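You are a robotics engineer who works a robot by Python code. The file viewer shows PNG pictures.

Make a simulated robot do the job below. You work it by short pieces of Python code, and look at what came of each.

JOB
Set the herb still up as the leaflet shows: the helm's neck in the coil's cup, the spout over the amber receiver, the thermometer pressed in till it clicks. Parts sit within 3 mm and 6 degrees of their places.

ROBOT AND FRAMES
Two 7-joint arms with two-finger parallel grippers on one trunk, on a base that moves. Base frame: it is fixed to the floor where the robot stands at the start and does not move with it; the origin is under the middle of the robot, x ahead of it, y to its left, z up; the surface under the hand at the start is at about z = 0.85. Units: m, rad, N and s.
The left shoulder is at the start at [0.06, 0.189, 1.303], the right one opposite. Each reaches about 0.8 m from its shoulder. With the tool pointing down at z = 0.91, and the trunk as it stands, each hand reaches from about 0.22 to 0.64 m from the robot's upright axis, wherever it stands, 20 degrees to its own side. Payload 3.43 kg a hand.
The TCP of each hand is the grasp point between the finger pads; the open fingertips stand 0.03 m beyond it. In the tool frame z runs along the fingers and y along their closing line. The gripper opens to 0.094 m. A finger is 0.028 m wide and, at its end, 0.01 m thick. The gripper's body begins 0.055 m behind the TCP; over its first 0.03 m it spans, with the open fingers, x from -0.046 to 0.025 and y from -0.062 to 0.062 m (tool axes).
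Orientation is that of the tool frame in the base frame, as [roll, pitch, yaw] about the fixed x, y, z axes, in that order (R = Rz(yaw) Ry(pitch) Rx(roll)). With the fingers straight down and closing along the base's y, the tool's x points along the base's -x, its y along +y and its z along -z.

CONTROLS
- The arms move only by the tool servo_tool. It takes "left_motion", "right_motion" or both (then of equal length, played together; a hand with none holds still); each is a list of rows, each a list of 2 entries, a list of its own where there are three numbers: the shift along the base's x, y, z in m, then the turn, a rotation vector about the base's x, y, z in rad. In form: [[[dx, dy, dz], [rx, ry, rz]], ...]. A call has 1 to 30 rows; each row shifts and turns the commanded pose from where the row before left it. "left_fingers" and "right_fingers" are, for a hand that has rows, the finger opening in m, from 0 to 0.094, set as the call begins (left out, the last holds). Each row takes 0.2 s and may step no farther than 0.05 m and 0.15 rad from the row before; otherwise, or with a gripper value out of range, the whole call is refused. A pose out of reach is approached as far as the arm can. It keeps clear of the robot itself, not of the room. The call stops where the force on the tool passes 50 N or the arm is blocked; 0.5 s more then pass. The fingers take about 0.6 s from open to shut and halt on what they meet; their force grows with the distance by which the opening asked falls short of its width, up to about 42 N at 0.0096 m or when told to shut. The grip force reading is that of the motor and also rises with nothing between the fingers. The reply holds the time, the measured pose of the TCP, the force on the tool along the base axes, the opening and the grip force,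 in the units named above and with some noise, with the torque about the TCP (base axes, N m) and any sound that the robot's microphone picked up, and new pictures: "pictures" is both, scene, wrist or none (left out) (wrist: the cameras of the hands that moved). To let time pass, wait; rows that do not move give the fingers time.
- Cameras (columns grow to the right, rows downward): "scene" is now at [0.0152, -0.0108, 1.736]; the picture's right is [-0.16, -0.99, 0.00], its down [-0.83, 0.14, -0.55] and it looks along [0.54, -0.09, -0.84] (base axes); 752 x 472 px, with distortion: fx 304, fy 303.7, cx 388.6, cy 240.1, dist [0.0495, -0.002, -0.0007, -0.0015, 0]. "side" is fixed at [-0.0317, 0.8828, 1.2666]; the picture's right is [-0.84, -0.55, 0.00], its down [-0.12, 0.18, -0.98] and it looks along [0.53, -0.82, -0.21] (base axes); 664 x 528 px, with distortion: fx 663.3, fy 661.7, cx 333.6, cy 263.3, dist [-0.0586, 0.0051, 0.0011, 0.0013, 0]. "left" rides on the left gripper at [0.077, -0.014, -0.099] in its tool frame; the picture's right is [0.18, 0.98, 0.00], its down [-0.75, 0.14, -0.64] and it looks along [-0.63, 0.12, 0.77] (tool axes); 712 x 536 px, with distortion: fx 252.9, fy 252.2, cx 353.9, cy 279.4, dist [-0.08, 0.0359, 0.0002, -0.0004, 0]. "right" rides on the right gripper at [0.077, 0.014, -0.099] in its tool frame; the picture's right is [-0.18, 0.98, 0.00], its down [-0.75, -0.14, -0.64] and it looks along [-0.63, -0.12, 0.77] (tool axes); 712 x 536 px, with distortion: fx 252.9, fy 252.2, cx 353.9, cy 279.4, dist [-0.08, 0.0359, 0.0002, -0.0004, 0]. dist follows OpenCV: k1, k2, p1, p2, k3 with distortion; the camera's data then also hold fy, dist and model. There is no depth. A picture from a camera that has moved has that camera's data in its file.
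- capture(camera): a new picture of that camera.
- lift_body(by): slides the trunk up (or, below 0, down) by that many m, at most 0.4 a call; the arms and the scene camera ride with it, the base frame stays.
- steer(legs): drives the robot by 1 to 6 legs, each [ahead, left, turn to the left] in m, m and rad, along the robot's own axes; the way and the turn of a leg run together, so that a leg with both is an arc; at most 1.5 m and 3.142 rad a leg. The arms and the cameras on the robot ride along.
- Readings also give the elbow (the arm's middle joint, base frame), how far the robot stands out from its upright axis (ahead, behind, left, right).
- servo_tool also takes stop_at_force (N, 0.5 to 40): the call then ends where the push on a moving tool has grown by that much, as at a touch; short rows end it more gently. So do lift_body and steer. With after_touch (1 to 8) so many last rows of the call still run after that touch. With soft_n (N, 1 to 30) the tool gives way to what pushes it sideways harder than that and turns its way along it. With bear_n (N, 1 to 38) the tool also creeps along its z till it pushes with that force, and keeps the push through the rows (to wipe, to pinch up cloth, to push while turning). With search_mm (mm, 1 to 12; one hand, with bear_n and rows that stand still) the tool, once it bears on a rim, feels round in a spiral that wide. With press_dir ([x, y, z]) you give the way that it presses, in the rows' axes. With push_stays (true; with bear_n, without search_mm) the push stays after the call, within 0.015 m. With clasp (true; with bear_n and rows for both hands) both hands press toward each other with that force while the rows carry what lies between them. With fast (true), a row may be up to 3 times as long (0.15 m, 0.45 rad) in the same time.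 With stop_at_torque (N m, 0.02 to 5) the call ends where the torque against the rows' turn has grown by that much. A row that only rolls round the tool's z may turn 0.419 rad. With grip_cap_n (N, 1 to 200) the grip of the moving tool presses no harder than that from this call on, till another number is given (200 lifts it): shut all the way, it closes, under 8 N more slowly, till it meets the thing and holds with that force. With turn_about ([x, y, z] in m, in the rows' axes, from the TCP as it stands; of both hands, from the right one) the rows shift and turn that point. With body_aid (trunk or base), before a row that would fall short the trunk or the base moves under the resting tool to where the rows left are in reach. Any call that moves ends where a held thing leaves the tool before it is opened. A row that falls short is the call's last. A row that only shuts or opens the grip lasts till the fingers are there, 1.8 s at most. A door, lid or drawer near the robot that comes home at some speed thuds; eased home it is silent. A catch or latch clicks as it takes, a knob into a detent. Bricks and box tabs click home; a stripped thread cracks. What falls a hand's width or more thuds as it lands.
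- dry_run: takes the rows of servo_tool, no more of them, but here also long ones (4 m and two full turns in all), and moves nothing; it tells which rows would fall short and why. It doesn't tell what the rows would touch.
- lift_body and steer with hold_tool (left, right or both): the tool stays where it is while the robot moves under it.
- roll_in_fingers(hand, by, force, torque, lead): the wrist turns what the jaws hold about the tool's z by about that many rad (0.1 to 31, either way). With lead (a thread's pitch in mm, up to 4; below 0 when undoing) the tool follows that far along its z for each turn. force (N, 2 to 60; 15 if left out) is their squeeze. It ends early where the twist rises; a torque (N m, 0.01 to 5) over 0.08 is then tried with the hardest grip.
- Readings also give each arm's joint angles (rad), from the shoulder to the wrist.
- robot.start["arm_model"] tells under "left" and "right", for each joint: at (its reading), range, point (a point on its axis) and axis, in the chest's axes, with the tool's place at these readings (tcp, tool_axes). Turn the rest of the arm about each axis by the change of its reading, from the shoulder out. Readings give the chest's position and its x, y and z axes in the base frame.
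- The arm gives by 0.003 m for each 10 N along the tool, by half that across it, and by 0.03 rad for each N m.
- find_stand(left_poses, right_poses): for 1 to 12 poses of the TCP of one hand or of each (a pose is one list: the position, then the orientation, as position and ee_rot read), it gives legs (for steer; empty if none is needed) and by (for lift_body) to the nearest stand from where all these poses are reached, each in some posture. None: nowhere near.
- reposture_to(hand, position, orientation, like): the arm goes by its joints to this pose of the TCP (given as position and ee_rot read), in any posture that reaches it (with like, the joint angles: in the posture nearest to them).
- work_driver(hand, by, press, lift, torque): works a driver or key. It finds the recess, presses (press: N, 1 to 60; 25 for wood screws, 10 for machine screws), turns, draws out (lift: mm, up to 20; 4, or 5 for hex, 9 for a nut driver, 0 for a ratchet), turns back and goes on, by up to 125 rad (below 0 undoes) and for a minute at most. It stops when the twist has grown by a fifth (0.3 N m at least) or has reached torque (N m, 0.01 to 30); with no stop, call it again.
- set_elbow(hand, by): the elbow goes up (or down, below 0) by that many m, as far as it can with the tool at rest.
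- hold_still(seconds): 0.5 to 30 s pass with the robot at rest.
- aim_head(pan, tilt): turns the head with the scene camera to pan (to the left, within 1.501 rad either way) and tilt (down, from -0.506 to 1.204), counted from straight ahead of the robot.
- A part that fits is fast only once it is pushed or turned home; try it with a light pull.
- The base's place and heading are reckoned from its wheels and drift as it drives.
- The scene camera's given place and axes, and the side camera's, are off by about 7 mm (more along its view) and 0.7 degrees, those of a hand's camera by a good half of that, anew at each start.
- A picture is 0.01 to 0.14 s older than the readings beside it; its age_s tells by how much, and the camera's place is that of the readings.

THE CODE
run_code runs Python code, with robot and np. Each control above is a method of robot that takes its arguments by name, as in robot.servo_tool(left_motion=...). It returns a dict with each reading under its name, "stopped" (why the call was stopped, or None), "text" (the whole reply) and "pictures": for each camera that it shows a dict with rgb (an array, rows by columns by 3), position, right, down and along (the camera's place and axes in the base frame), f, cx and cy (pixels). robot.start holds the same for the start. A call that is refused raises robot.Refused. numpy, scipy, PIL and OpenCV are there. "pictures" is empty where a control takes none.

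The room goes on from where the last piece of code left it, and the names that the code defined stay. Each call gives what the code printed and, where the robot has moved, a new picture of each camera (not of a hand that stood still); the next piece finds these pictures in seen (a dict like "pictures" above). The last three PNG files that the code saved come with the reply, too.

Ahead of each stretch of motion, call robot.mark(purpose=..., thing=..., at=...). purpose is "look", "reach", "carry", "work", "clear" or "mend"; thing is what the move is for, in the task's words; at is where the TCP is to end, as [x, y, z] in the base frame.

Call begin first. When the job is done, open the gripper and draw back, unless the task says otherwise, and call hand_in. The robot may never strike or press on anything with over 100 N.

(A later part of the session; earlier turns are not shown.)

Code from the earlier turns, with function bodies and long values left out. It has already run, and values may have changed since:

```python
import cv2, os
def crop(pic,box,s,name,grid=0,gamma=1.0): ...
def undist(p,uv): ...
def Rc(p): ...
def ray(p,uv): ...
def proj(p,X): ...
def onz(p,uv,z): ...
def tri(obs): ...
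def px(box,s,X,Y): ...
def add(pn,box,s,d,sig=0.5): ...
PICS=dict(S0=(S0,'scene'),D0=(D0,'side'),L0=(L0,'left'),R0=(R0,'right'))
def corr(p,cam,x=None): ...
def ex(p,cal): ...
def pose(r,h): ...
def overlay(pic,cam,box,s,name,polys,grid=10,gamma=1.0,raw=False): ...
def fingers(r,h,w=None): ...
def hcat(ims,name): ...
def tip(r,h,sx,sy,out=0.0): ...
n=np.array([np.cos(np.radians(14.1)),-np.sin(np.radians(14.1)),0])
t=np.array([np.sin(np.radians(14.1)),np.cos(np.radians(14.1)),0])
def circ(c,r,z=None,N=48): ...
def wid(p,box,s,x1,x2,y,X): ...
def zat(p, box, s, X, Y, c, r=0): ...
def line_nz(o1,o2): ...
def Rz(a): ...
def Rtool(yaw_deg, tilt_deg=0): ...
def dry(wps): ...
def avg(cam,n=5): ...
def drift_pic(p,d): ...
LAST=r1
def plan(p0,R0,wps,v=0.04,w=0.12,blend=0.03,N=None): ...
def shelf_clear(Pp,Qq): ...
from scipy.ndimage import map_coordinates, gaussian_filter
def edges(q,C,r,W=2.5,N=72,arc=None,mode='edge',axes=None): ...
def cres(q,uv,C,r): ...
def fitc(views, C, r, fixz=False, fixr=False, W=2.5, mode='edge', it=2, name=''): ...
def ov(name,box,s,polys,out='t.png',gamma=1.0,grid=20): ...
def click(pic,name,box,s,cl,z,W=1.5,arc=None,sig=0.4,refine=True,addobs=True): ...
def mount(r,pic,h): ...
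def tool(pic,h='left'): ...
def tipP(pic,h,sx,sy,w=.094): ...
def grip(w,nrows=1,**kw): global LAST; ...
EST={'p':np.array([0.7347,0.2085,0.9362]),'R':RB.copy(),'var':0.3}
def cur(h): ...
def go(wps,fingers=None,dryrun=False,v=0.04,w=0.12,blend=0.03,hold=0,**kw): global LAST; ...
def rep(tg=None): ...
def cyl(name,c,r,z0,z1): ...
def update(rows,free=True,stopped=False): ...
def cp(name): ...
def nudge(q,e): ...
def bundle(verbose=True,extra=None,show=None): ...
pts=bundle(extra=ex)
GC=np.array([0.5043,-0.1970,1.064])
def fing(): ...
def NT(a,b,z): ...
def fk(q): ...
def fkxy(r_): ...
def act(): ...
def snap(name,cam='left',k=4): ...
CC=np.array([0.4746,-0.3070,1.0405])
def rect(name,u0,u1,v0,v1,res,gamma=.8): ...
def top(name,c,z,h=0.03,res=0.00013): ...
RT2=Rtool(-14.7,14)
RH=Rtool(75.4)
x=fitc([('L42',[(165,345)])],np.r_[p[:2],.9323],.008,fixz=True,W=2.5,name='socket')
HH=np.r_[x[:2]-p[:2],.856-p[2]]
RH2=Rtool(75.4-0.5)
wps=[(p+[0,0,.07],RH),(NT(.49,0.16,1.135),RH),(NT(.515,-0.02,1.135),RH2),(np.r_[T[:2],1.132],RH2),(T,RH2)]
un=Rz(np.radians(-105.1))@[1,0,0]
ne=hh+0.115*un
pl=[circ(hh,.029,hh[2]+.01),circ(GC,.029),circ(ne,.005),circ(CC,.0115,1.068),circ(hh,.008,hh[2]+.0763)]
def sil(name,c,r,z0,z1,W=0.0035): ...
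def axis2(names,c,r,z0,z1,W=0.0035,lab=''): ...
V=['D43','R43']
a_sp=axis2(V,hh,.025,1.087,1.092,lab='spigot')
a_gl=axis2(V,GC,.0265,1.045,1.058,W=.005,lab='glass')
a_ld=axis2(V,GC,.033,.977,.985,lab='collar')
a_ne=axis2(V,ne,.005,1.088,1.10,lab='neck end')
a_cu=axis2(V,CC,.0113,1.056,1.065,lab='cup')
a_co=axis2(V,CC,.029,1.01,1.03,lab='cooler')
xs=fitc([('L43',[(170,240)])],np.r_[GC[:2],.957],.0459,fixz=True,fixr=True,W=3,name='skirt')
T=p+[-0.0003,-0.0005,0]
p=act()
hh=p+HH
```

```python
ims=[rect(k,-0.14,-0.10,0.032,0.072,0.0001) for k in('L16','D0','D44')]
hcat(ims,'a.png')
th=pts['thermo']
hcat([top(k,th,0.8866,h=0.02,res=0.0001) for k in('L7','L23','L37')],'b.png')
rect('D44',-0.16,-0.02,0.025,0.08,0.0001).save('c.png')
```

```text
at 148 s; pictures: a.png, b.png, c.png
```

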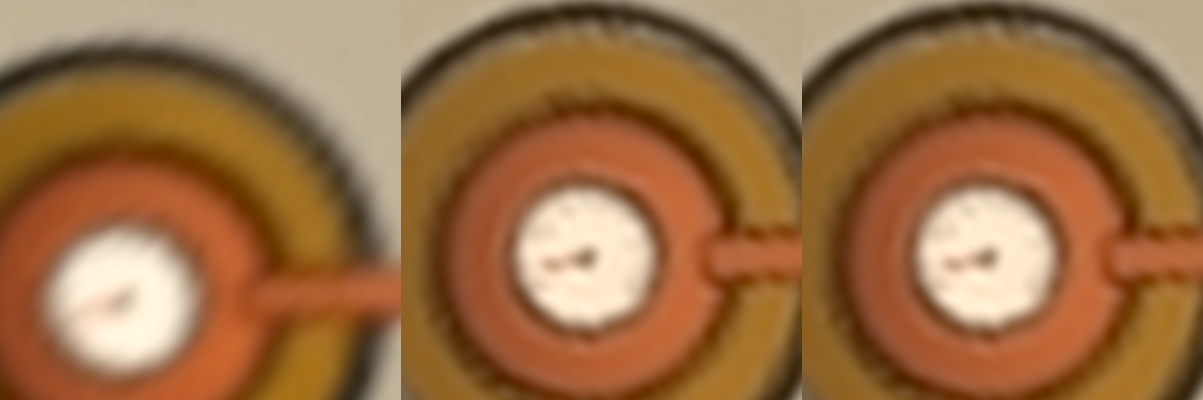

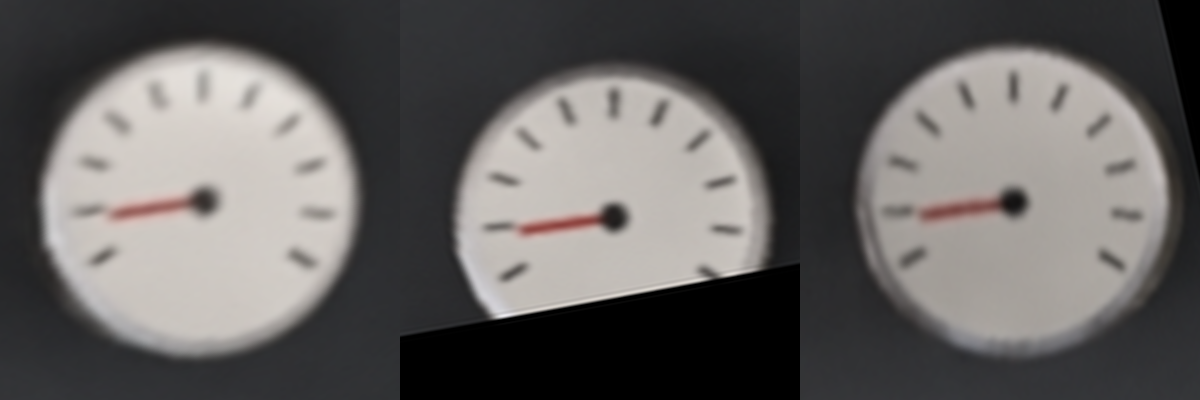

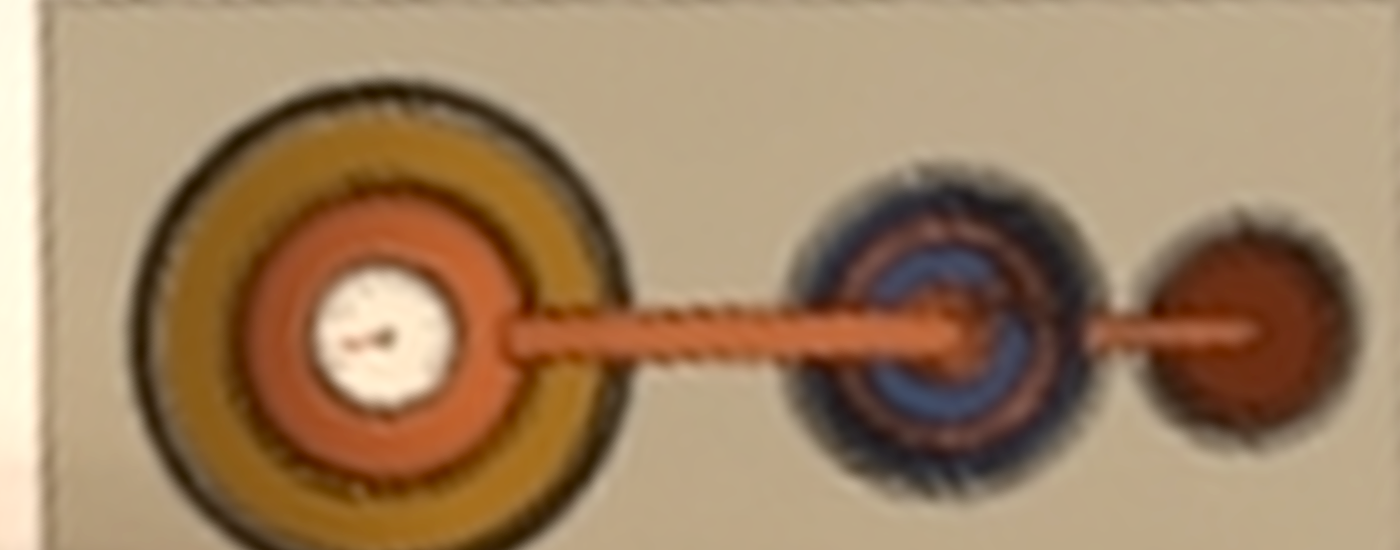

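```python
HS_=np.array([0.5050,-0.1969,1.1298])
robot.mark(purpose="clear",thing="helm",at=[0.52,-0.13,1.11])
grip(0.08)
p,R=cur('left'); n2=Rz(np.radians(-14.7))@[1,0,0]
G=np.r_[th[:2]-0.0053*n2[:2],0.873+0.0291]
robot.mark(purpose="reach",thing="thermometer",at=[float(a) for a in G])
wps=[(p+0.075*t+[0,0,0.015],RH2),(NT(.49,0.10,1.06),Rtool(25,6)),(np.r_[G[:2],0.965],RT2)]
Tt=np.r_[HS_[:2]-0.0053*n2[:2],1.19]
go(wps+[(G,RT2),(G+[0,0,.05],RT2),(Tt+0.08*t,RT2),(Tt,RT2),(Tt-[0,0,.04],RT2)],dryrun=True,v=0.08,w=0.2,blend=0.01)
go(wps,blend=0.02)
snap('L45');snap('D45','side');snap('R45','right')
ov('L45',(300,120,420,250),7,[circ(th,.016),circ(th,.016,.874)],'a.png',gamma=.8)
hcat([ov('D45',(375,190,485,345),5,[circ(HS_,.008)],grid=10),ov('R45',(275,130,420,300),4.6,[circ(HS_,.008)],grid=10)],'b.png'); os.remove('t.png')
```

```text
t 148.1 pos [ 0.505  -0.1965  1.0965] F [0.0, 0.5, 0.4] T [0.0, 0.0, -0.02] w 0.0799 grip 0.1 stopped: None
NOT RUN 17 rows; shelf 0.025 every row is in reach
t 151.7 pos [0.4862 0.0098 0.965 ] F [-1.2, 0.0, -0.5] T [-0.03, 0.01, 0.01] w 0.0799 grip 0.0 stopped: None
   err mm [-0.2  0.1  0. ] deg [0.04 0.07 0.03] raw [[-1.0, 0.0, 0.5], [-0.8, 0.6, -0.4]] q [-0.058, 0.143, 1.51, 1.234, -0.771, 0.021, 0.824]
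at 152 s; pictures: scene, left, side, a.png, b.png
```

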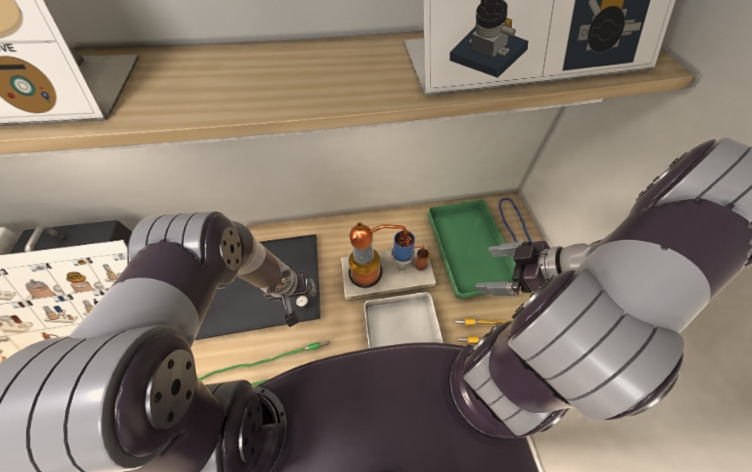

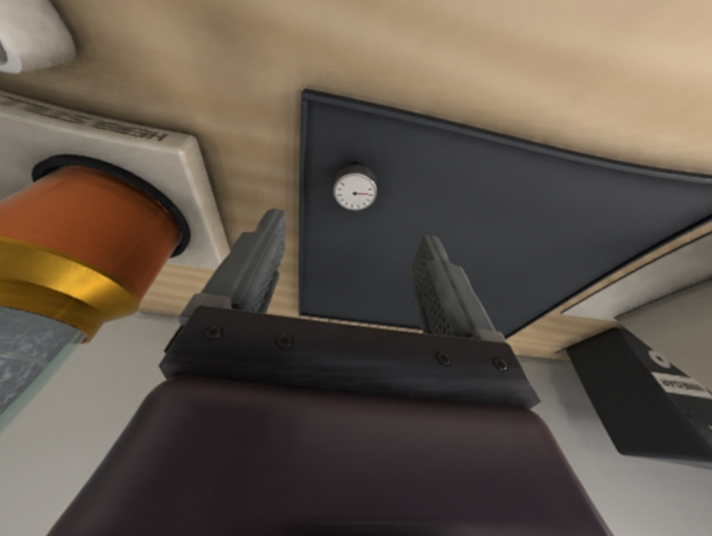

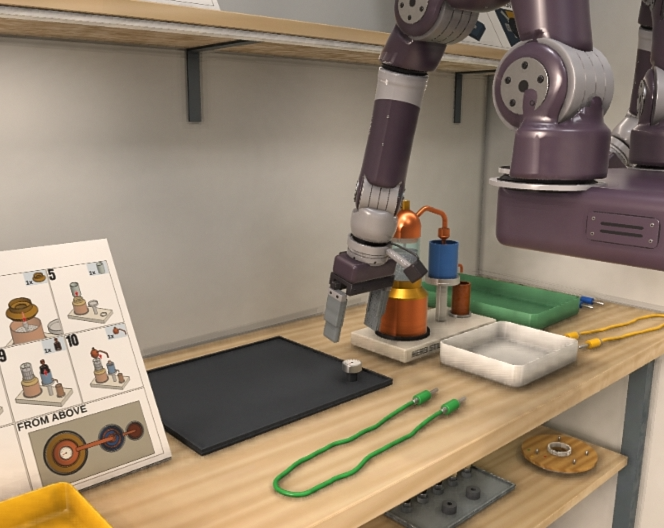

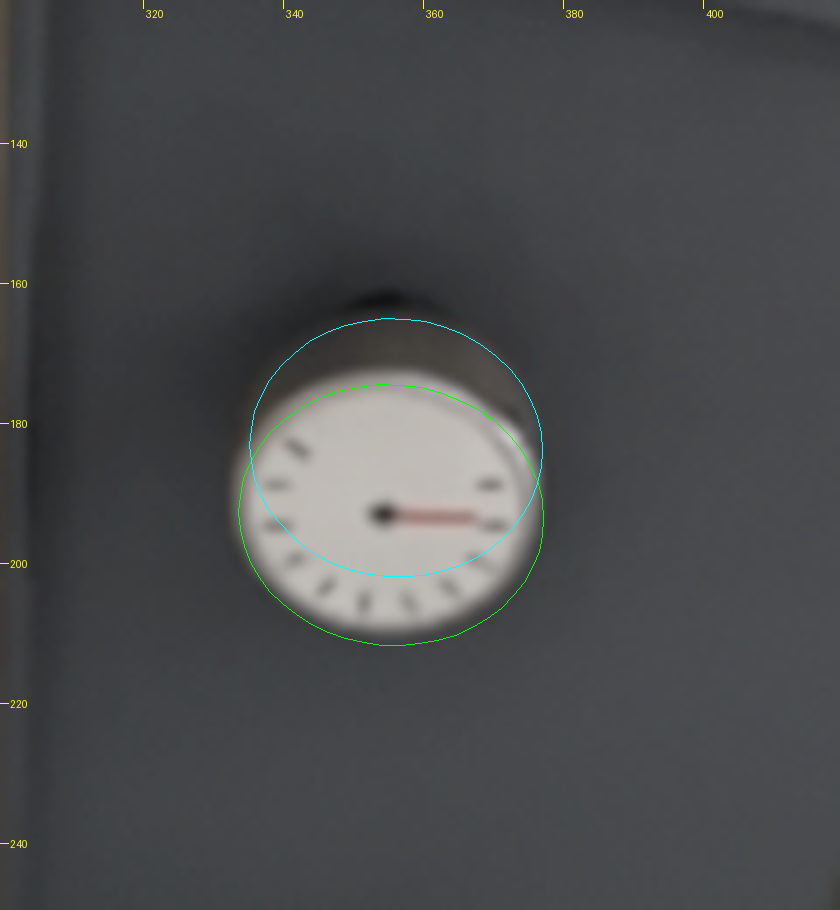

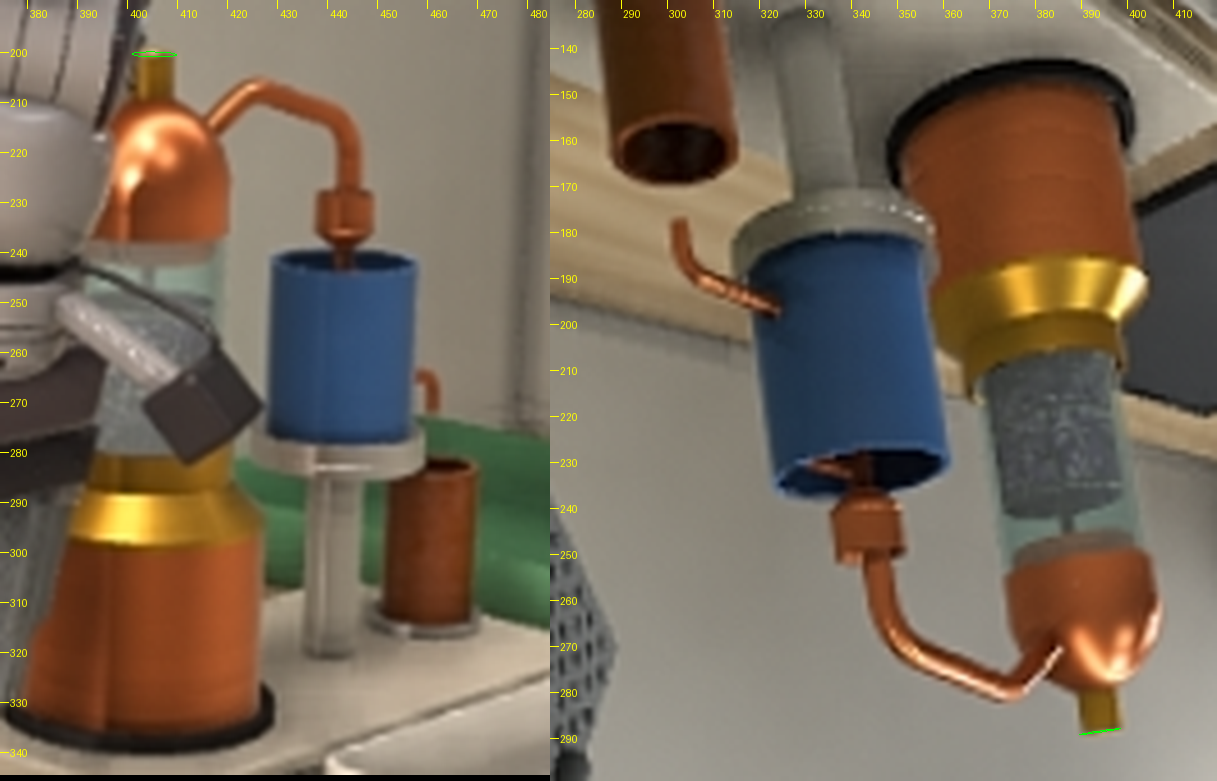

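```python
import inspect
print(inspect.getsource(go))
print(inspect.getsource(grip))
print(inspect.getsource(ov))
print(cur('left'), act())
print(pts['thermo'], HS_)
from PIL import Image
Image.fromarray(PICS['L45']['rgb']).resize((1424,1072),Image.LANCZOS).save('a.png')
```

```text
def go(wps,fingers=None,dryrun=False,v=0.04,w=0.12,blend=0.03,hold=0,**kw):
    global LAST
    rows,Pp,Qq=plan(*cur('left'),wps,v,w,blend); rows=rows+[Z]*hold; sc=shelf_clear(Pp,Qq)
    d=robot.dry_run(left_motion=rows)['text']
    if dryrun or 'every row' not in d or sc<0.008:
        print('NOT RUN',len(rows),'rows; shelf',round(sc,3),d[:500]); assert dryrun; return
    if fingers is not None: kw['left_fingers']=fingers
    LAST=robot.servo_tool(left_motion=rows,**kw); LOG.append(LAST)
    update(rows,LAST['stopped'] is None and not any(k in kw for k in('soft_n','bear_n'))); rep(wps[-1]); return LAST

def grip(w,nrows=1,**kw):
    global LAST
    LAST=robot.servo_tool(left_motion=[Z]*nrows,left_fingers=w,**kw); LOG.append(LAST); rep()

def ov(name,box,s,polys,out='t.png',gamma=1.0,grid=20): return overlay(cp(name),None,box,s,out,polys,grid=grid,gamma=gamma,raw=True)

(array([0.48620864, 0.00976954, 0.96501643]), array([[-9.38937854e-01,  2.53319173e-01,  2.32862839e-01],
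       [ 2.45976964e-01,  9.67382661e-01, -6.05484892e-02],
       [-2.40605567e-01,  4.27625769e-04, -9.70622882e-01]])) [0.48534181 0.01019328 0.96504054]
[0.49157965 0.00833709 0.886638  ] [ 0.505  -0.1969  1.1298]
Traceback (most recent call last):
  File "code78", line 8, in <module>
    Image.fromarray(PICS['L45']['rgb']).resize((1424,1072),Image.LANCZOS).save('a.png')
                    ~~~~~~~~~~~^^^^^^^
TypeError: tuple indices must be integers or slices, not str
at 152 s; pictures: none, as the robot has not moved
```

```python
print(type(PICS['L45']), [type(x) for x in PICS['L45']])
p=cp('L45'); print(p.keys())
Image.fromarray(p['rgb']).resize((1424,1072),Image.LANCZOS).save('a.png')
Image.fromarray(cp('D45')['rgb']).resize((1328,1056),Image.LANCZOS).save('b.png')
Image.fromarray(cp('R45')['rgb']).resize((1424,1072),Image.LANCZOS).save('c.png')
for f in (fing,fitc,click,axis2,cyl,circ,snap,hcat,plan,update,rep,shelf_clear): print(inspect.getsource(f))
```

```text
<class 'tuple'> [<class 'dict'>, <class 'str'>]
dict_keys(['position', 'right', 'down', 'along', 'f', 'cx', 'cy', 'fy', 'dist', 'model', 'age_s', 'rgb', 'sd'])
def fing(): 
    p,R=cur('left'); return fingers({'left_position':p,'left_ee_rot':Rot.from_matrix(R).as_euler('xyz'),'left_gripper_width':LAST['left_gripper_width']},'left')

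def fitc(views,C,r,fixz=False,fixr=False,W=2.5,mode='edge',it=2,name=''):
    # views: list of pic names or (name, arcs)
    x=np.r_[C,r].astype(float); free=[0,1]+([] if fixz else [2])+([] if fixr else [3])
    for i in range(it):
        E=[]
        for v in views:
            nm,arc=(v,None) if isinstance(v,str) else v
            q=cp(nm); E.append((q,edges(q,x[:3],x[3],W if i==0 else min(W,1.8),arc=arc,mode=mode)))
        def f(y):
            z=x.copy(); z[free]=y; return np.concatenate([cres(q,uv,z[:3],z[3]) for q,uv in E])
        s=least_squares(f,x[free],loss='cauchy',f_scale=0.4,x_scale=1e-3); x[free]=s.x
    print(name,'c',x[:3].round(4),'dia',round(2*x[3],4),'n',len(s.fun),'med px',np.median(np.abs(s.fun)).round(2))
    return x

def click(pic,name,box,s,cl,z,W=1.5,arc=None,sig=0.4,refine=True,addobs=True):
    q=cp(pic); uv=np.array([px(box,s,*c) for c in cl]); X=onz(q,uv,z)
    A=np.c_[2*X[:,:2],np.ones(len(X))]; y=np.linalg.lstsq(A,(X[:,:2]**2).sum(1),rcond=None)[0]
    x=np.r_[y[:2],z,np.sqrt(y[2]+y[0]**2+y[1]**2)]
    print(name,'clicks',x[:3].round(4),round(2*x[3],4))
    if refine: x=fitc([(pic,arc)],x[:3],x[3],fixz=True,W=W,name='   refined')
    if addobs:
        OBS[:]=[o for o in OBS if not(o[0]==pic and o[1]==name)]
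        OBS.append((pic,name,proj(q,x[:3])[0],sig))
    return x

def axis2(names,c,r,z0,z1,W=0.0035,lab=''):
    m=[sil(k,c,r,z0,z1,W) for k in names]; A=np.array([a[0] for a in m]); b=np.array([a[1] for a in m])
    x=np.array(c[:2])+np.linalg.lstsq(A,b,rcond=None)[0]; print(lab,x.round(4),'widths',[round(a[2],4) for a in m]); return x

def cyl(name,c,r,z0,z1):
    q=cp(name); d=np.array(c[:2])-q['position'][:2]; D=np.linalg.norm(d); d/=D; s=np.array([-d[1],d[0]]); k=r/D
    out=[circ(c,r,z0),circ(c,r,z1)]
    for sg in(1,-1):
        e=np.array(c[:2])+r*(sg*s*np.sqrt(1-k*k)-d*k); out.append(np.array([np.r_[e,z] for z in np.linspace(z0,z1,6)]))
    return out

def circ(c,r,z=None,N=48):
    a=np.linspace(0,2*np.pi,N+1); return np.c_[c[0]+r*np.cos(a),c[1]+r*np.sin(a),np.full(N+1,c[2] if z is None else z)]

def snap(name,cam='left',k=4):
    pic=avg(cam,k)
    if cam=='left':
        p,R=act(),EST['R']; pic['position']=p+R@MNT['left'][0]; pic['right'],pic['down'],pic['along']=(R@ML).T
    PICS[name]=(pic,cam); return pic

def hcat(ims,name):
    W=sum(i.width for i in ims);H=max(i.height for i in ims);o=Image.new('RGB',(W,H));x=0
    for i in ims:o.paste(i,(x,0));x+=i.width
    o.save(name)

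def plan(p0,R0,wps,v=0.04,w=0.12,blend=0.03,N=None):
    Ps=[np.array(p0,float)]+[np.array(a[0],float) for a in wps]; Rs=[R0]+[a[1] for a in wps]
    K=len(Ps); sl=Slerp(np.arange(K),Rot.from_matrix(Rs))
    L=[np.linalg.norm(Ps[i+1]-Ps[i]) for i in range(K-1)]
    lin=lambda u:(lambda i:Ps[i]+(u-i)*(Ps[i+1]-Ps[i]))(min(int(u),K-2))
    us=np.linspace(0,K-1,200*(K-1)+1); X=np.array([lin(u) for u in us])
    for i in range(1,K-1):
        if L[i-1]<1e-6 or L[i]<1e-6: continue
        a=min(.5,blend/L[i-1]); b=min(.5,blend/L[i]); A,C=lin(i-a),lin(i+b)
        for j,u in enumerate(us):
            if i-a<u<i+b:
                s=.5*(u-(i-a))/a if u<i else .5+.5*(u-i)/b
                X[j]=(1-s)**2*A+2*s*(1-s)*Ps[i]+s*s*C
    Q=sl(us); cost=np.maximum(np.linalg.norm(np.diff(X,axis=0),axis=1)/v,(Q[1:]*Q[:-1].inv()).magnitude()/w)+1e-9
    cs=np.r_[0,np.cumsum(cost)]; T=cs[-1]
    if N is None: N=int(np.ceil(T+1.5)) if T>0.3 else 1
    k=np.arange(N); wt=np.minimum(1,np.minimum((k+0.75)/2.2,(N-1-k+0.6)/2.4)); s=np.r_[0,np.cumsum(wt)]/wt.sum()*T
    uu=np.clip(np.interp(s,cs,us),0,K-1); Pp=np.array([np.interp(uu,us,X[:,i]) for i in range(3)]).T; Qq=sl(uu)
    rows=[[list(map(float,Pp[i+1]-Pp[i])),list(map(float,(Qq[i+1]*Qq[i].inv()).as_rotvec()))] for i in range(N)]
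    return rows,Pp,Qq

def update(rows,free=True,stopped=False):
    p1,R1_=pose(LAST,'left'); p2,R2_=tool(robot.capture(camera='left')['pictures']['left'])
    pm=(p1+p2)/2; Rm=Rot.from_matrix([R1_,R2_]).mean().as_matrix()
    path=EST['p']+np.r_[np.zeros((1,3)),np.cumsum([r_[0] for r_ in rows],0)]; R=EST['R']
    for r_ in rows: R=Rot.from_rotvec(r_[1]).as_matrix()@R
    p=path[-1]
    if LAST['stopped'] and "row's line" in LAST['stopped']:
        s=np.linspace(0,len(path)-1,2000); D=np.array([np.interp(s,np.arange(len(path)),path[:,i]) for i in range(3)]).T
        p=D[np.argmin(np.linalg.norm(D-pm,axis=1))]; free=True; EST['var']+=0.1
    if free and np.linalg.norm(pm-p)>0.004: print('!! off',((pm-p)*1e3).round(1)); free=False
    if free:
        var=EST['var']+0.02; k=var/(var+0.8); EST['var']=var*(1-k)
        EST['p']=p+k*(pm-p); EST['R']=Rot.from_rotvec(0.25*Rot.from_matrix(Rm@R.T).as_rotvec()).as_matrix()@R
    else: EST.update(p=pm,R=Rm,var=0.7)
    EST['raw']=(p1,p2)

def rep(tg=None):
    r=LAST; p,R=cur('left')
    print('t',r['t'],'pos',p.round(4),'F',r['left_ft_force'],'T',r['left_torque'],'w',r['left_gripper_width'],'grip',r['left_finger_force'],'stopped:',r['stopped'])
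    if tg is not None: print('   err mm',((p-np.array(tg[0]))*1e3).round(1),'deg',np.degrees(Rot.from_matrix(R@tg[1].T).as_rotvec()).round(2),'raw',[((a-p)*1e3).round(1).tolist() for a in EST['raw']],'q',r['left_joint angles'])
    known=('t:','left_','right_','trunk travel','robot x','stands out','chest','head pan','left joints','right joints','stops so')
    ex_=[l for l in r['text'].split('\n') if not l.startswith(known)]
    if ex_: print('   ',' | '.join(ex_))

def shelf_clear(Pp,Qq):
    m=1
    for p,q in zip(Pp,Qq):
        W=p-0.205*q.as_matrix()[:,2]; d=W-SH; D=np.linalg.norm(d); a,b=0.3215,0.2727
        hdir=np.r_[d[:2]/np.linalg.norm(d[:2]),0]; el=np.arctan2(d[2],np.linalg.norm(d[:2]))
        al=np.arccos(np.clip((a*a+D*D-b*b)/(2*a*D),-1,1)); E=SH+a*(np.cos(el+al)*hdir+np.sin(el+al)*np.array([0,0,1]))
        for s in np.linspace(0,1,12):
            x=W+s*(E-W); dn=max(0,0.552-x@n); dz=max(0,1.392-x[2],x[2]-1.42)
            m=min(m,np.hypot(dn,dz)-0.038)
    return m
at 152 s; pictures: a.png, b.png, c.png
```

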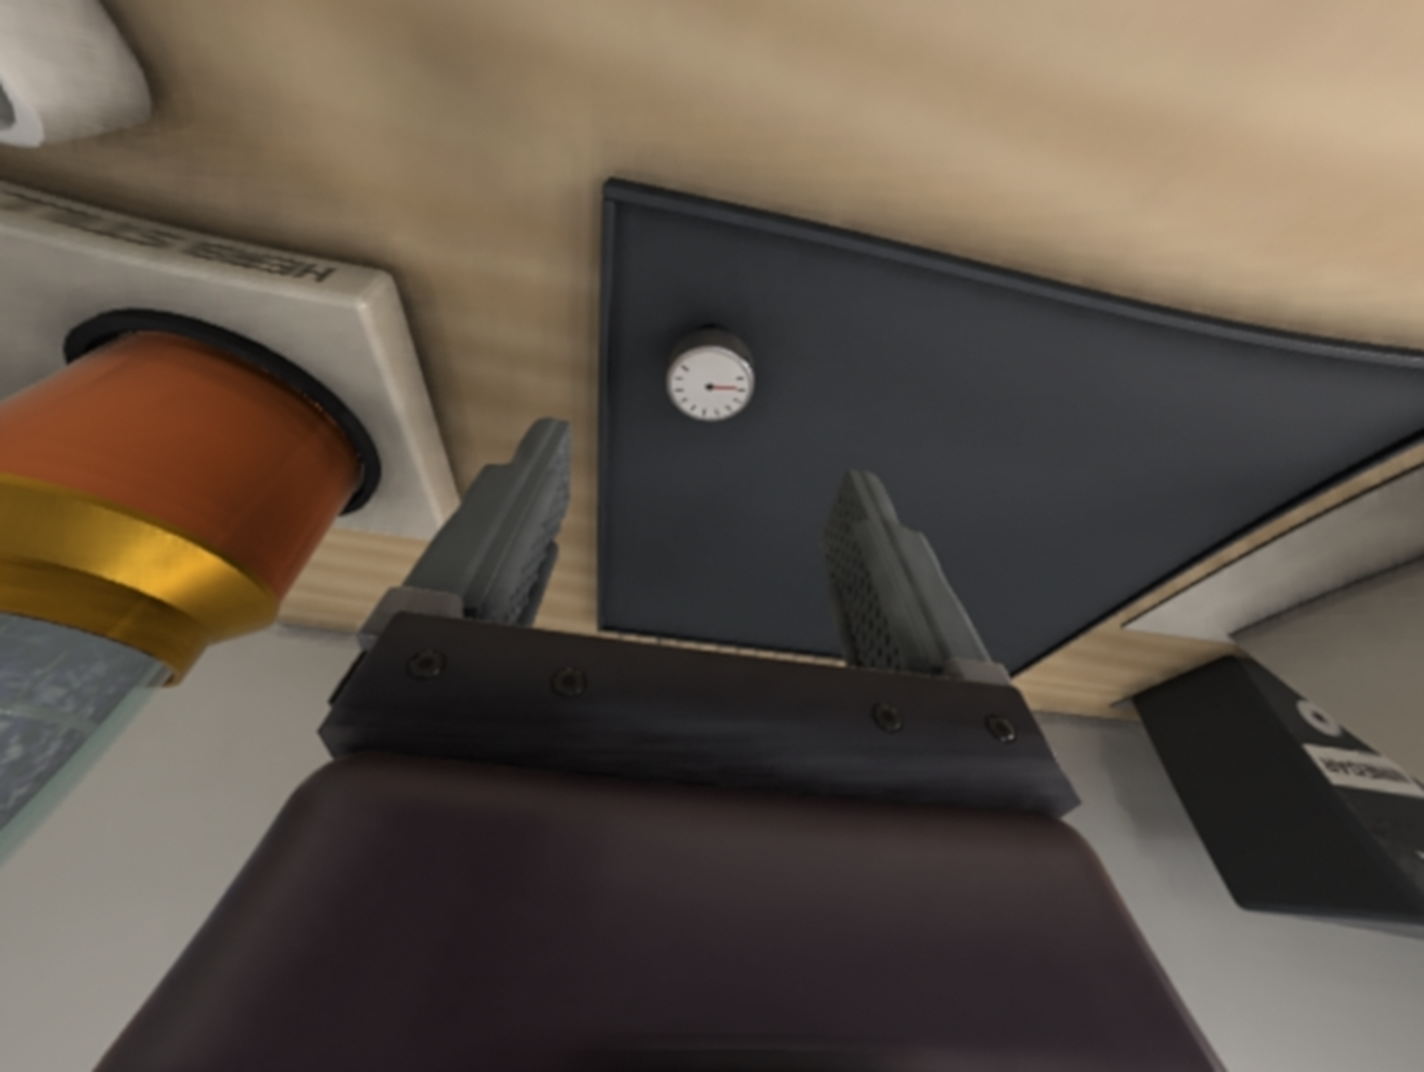

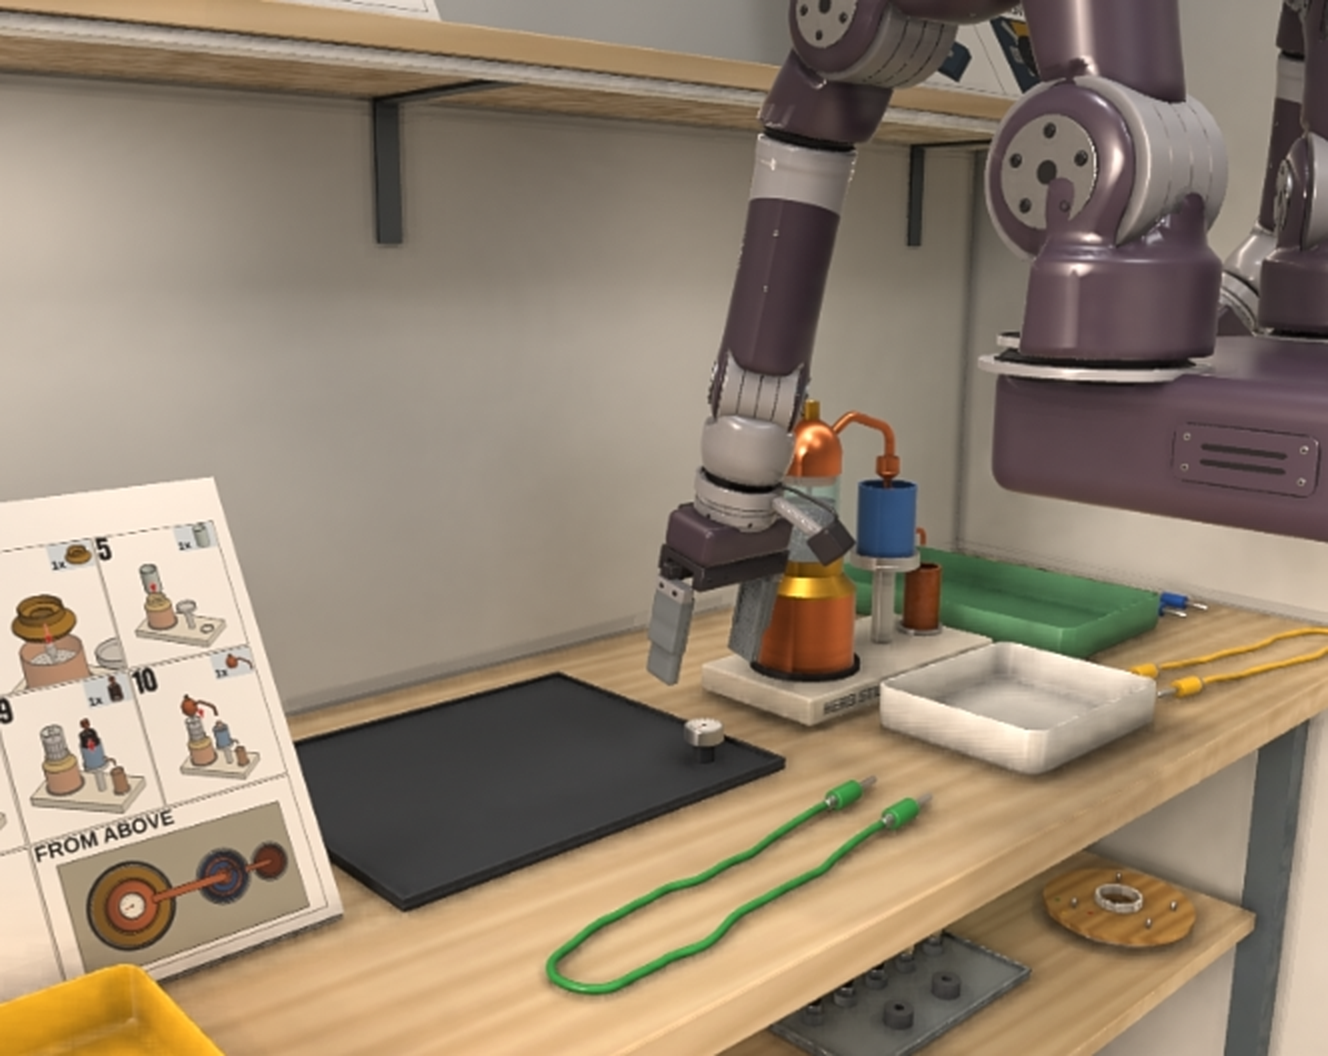

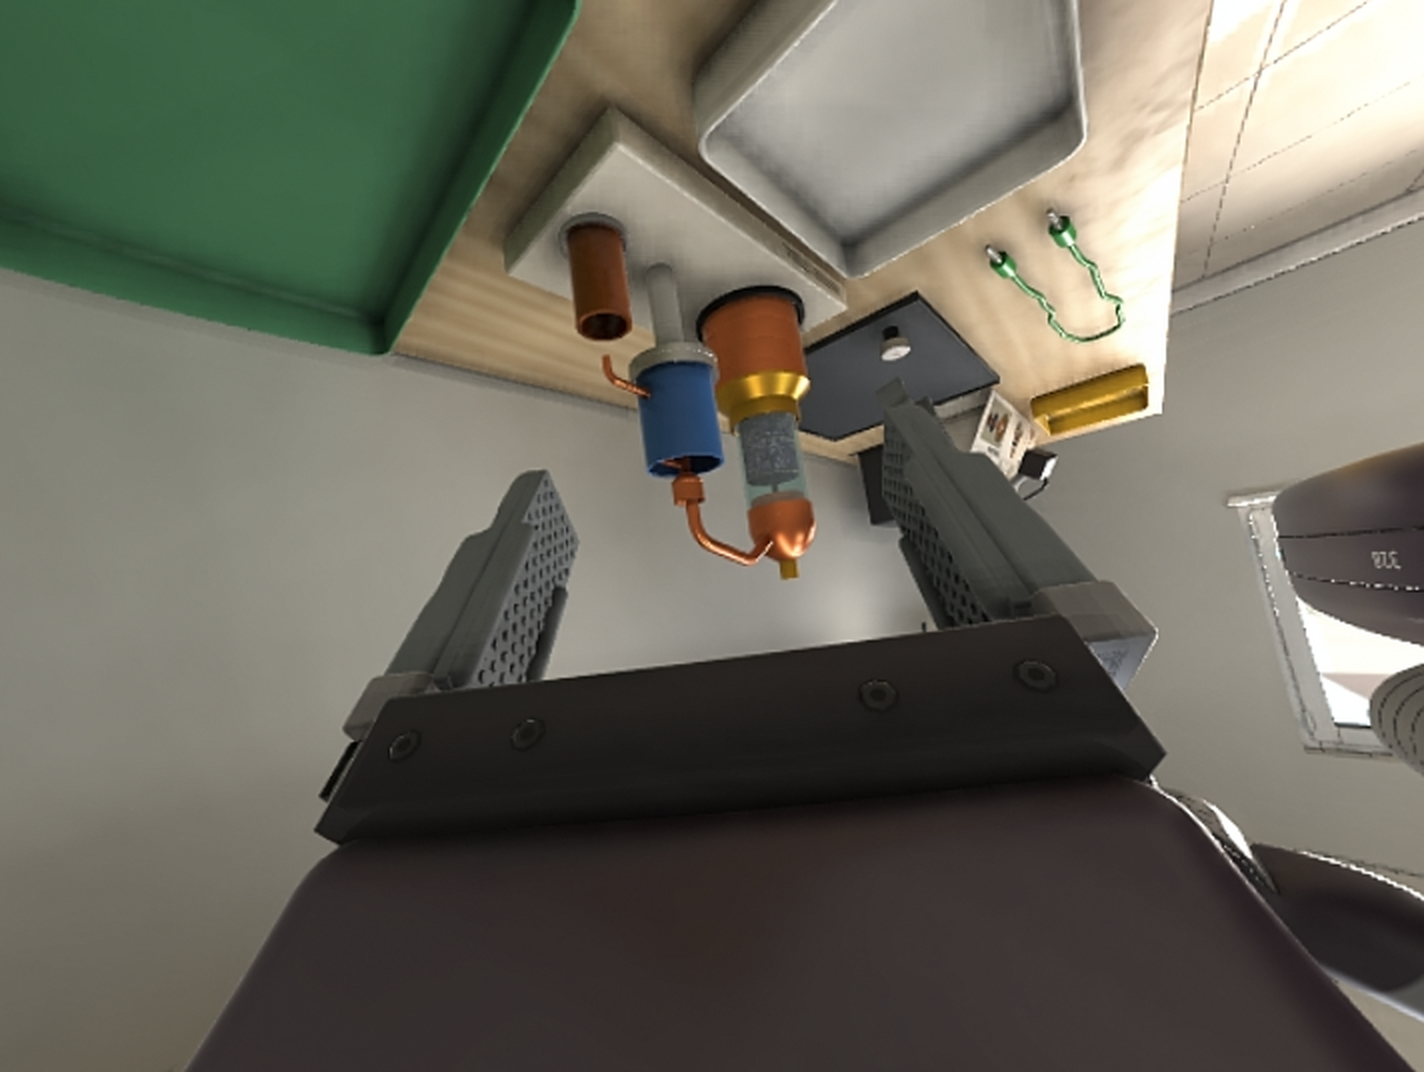

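```python
th=pts['thermo'].copy()
x=click('L45','thermo',(300,120),7,[(232,495),(385,368),(540,500),(388,632)],th[2],addobs=False) if False else None
x=fitc(['L45'],th+np.array([-0.0015,0,0]),0.016,fixz=True,W=2.0,name='dial fixz')
x2=fitc(['L45'],x[:3],0.016,fixr=True,W=2.0,name='dial fixr')
print('axis',axis2(['D45','R45'],th,0.016,0.876,0.885,lab='dial'))
n2=Rz(np.radians(-14.7))@np.array([1,0,0]) if False else n2
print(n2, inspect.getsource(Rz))
a=ov('L45',(315,145,395,225),9,[circ(x[:3],x[3]),circ(x[:3],x[3],0.874)],'t.png',gamma=0.7)
b=ov('D45',(330,345,375,390),16,cyl('D45',x[:3],0.016,0.874,0.8866),'u.png',gamma=0.7)
c=ov('R45',(430,152,465,187),20,cyl('R45',x[:3],0.016,0.874,0.8866),'v.png',gamma=0.7)
```

```text
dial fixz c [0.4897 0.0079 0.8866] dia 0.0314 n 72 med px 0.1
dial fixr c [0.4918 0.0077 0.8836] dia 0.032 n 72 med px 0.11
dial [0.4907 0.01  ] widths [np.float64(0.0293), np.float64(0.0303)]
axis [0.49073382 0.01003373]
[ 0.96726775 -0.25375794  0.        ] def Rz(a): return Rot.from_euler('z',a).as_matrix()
at 152 s; pictures: t.png, u.png, v.png
```

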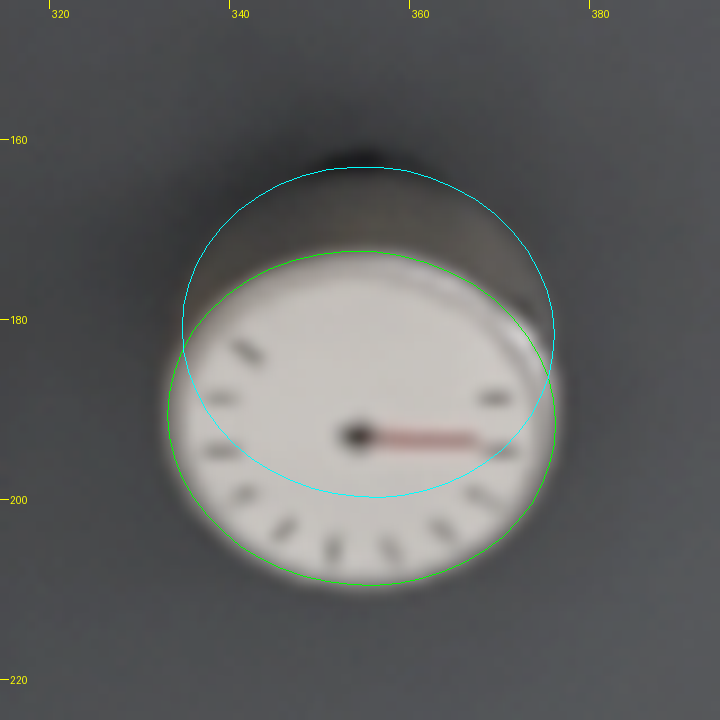

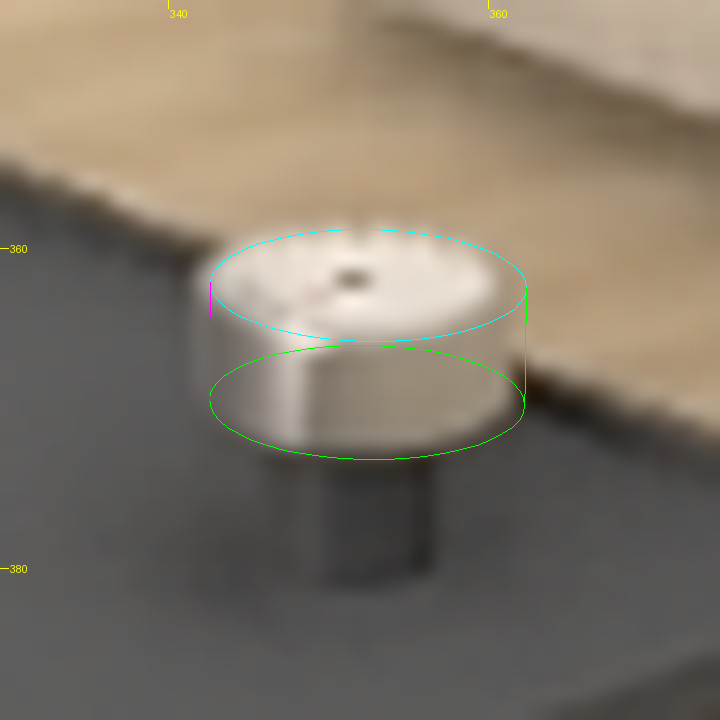

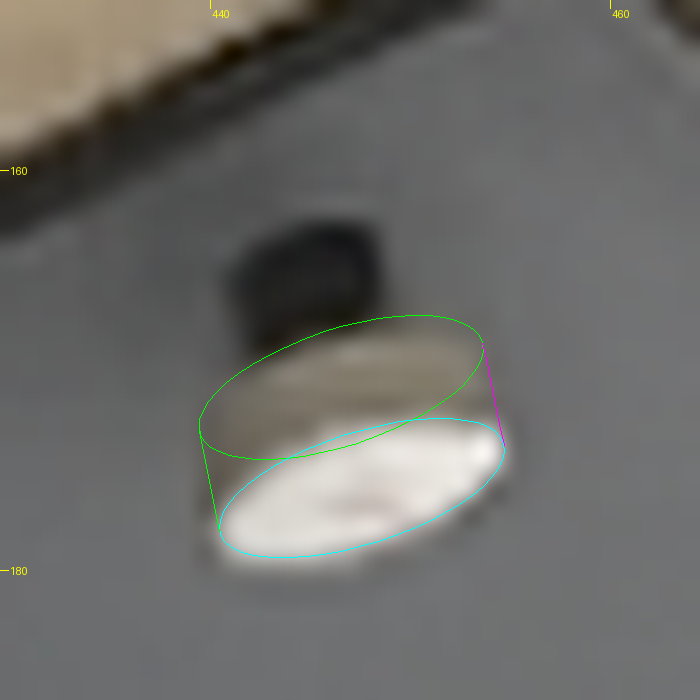

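```python
th=np.array([0.4905,0.0081,0.8862])
G=np.r_[th[:2]-0.0051*n2[:2],0.9012]
robot.mark(purpose='reach',thing='thermometer',at=G.tolist())
go([(G,RT2)],fingers=0.052,v=0.02,w=0.1)
snap('L46');snap('D46','side');snap('R46','right')
print(act())
x=fitc(['L46'],th,0.016,fixz=True,W=3.0,name='dial fixz')
x2=fitc(['L46'],x[:3],0.016,fixr=True,W=2.0,name='dial fixr')
a=ov('L46',(270,150,440,320),5,[circ(x[:3],x[3])]+fing(),'t.png',gamma=0.7)
b=ov('D46',(320,325,390,395),10,cyl('D46',th,0.016,0.874,0.8866),'u.png',gamma=0.7)
```

```text
t 154.1 pos [0.4859 0.0095 0.9015] F [-0.5, 0.1, 0.6] T [0.01, -0.01, 0.0] w 0.0519 grip 0.0 stopped: None
   err mm [0.3 0.1 0.3] deg [-0.07  0.09  0.02] raw [[0.8, 0.8, 0.6], [1.6, 0.3, 1.8]] q [-0.051, 0.349, 1.679, 0.867, -0.805, 0.007, 0.852]
[0.48686403 0.01005402 0.90198216]
dial fixz c [0.4896 0.0082 0.8862] dia 0.0316 n 72 med px 0.19
dial fixr c [0.4909 0.0081 0.885 ] dia 0.032 n 72 med px 0.18
at 154 s; pictures: scene, left, side, t.png, u.png
```

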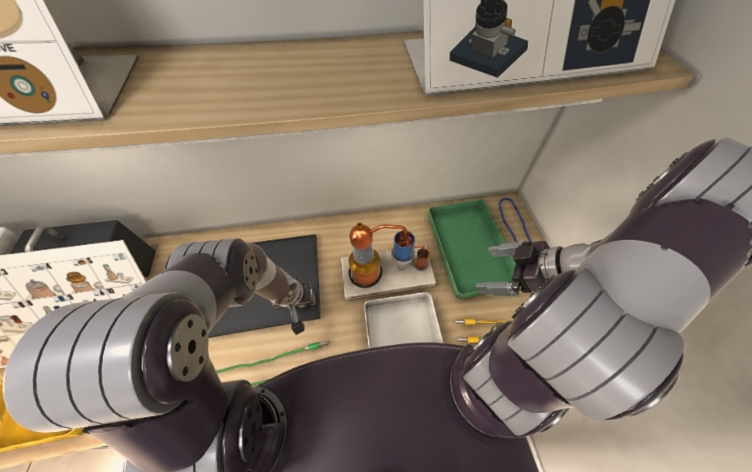

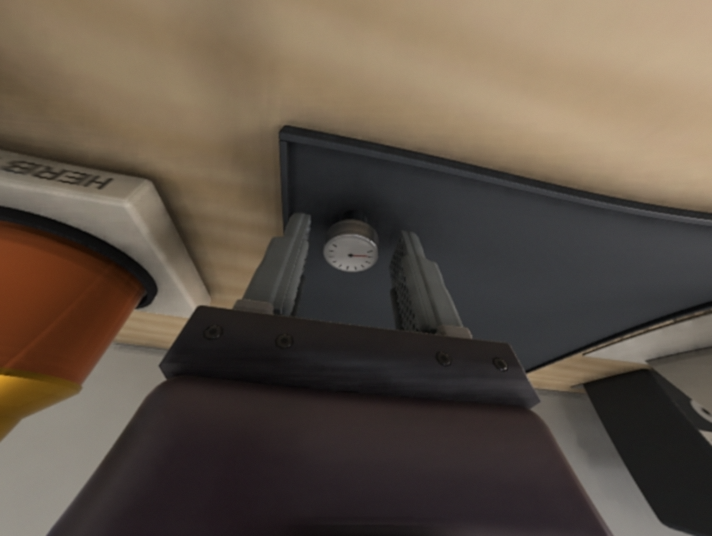

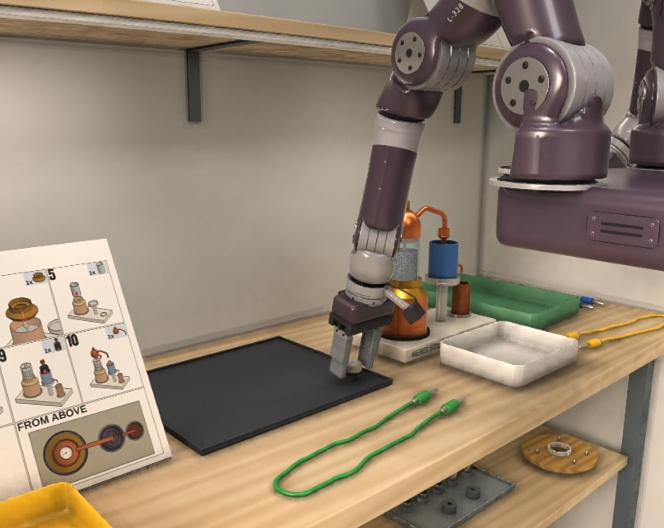

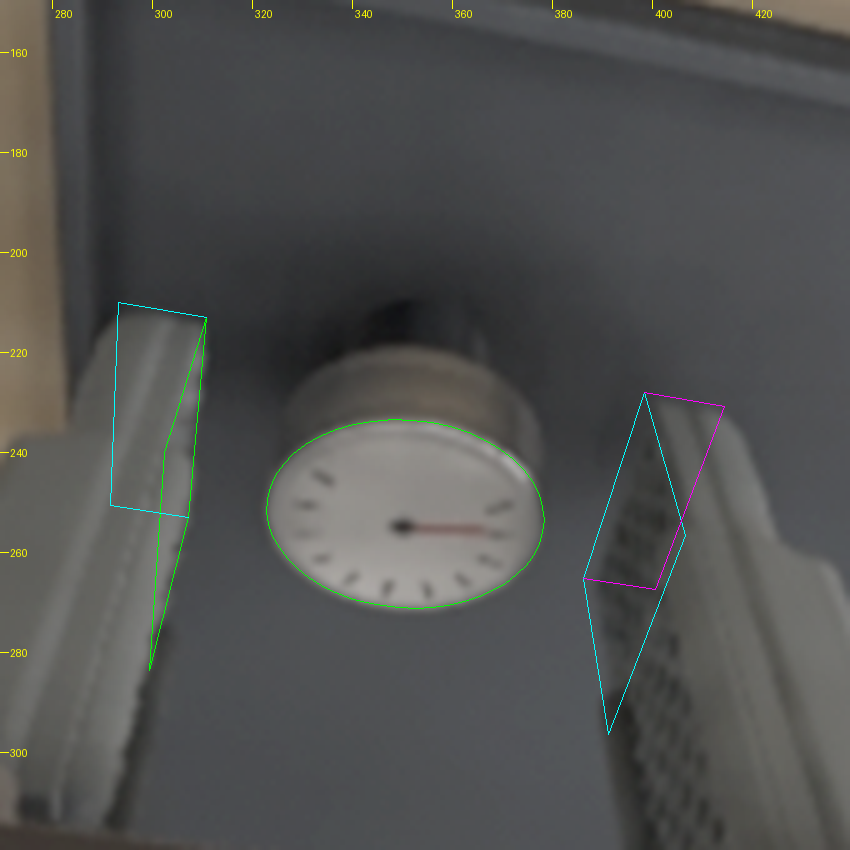

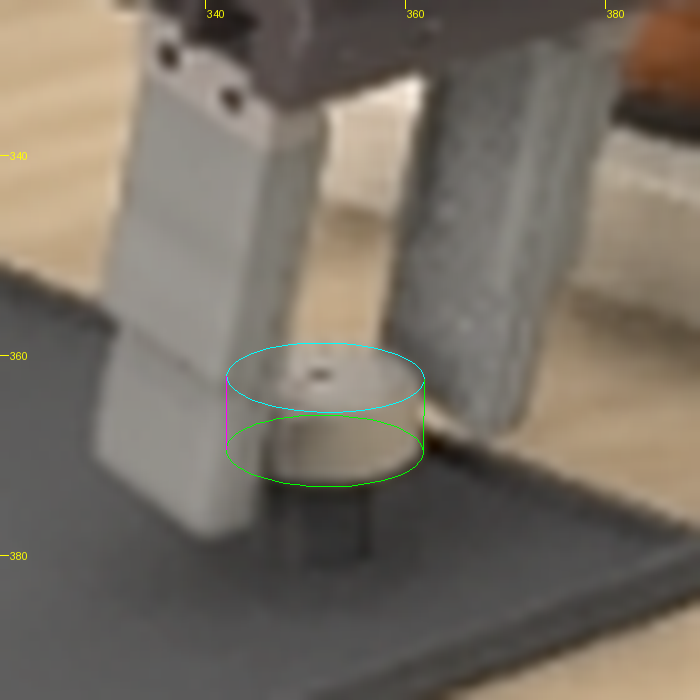

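```python
grip(0.0,grip_cap_n=35)
snap('L47')
x47=fitc(['L47'],th,0.0158,fixz=True,W=3.0,name='dial fixz')
print(act())
a=ov('L47',(270,150,440,320),5,[circ(x47[:3],x47[3])]+fing(),'t.png',gamma=0.7)
```

```text
t 155.0 pos [0.4859 0.0095 0.9015] F [-0.3, 0.9, 3.2] T [0.03, 0.02, 0.01] w 0.0306 grip 31.9 stopped: None
dial fixz c [0.4896 0.0088 0.8862] dia 0.031 n 57 med px 0.29
[0.48674079 0.01010851 0.90198216]
at 155 s; pictures: scene, left, side, t.png
```

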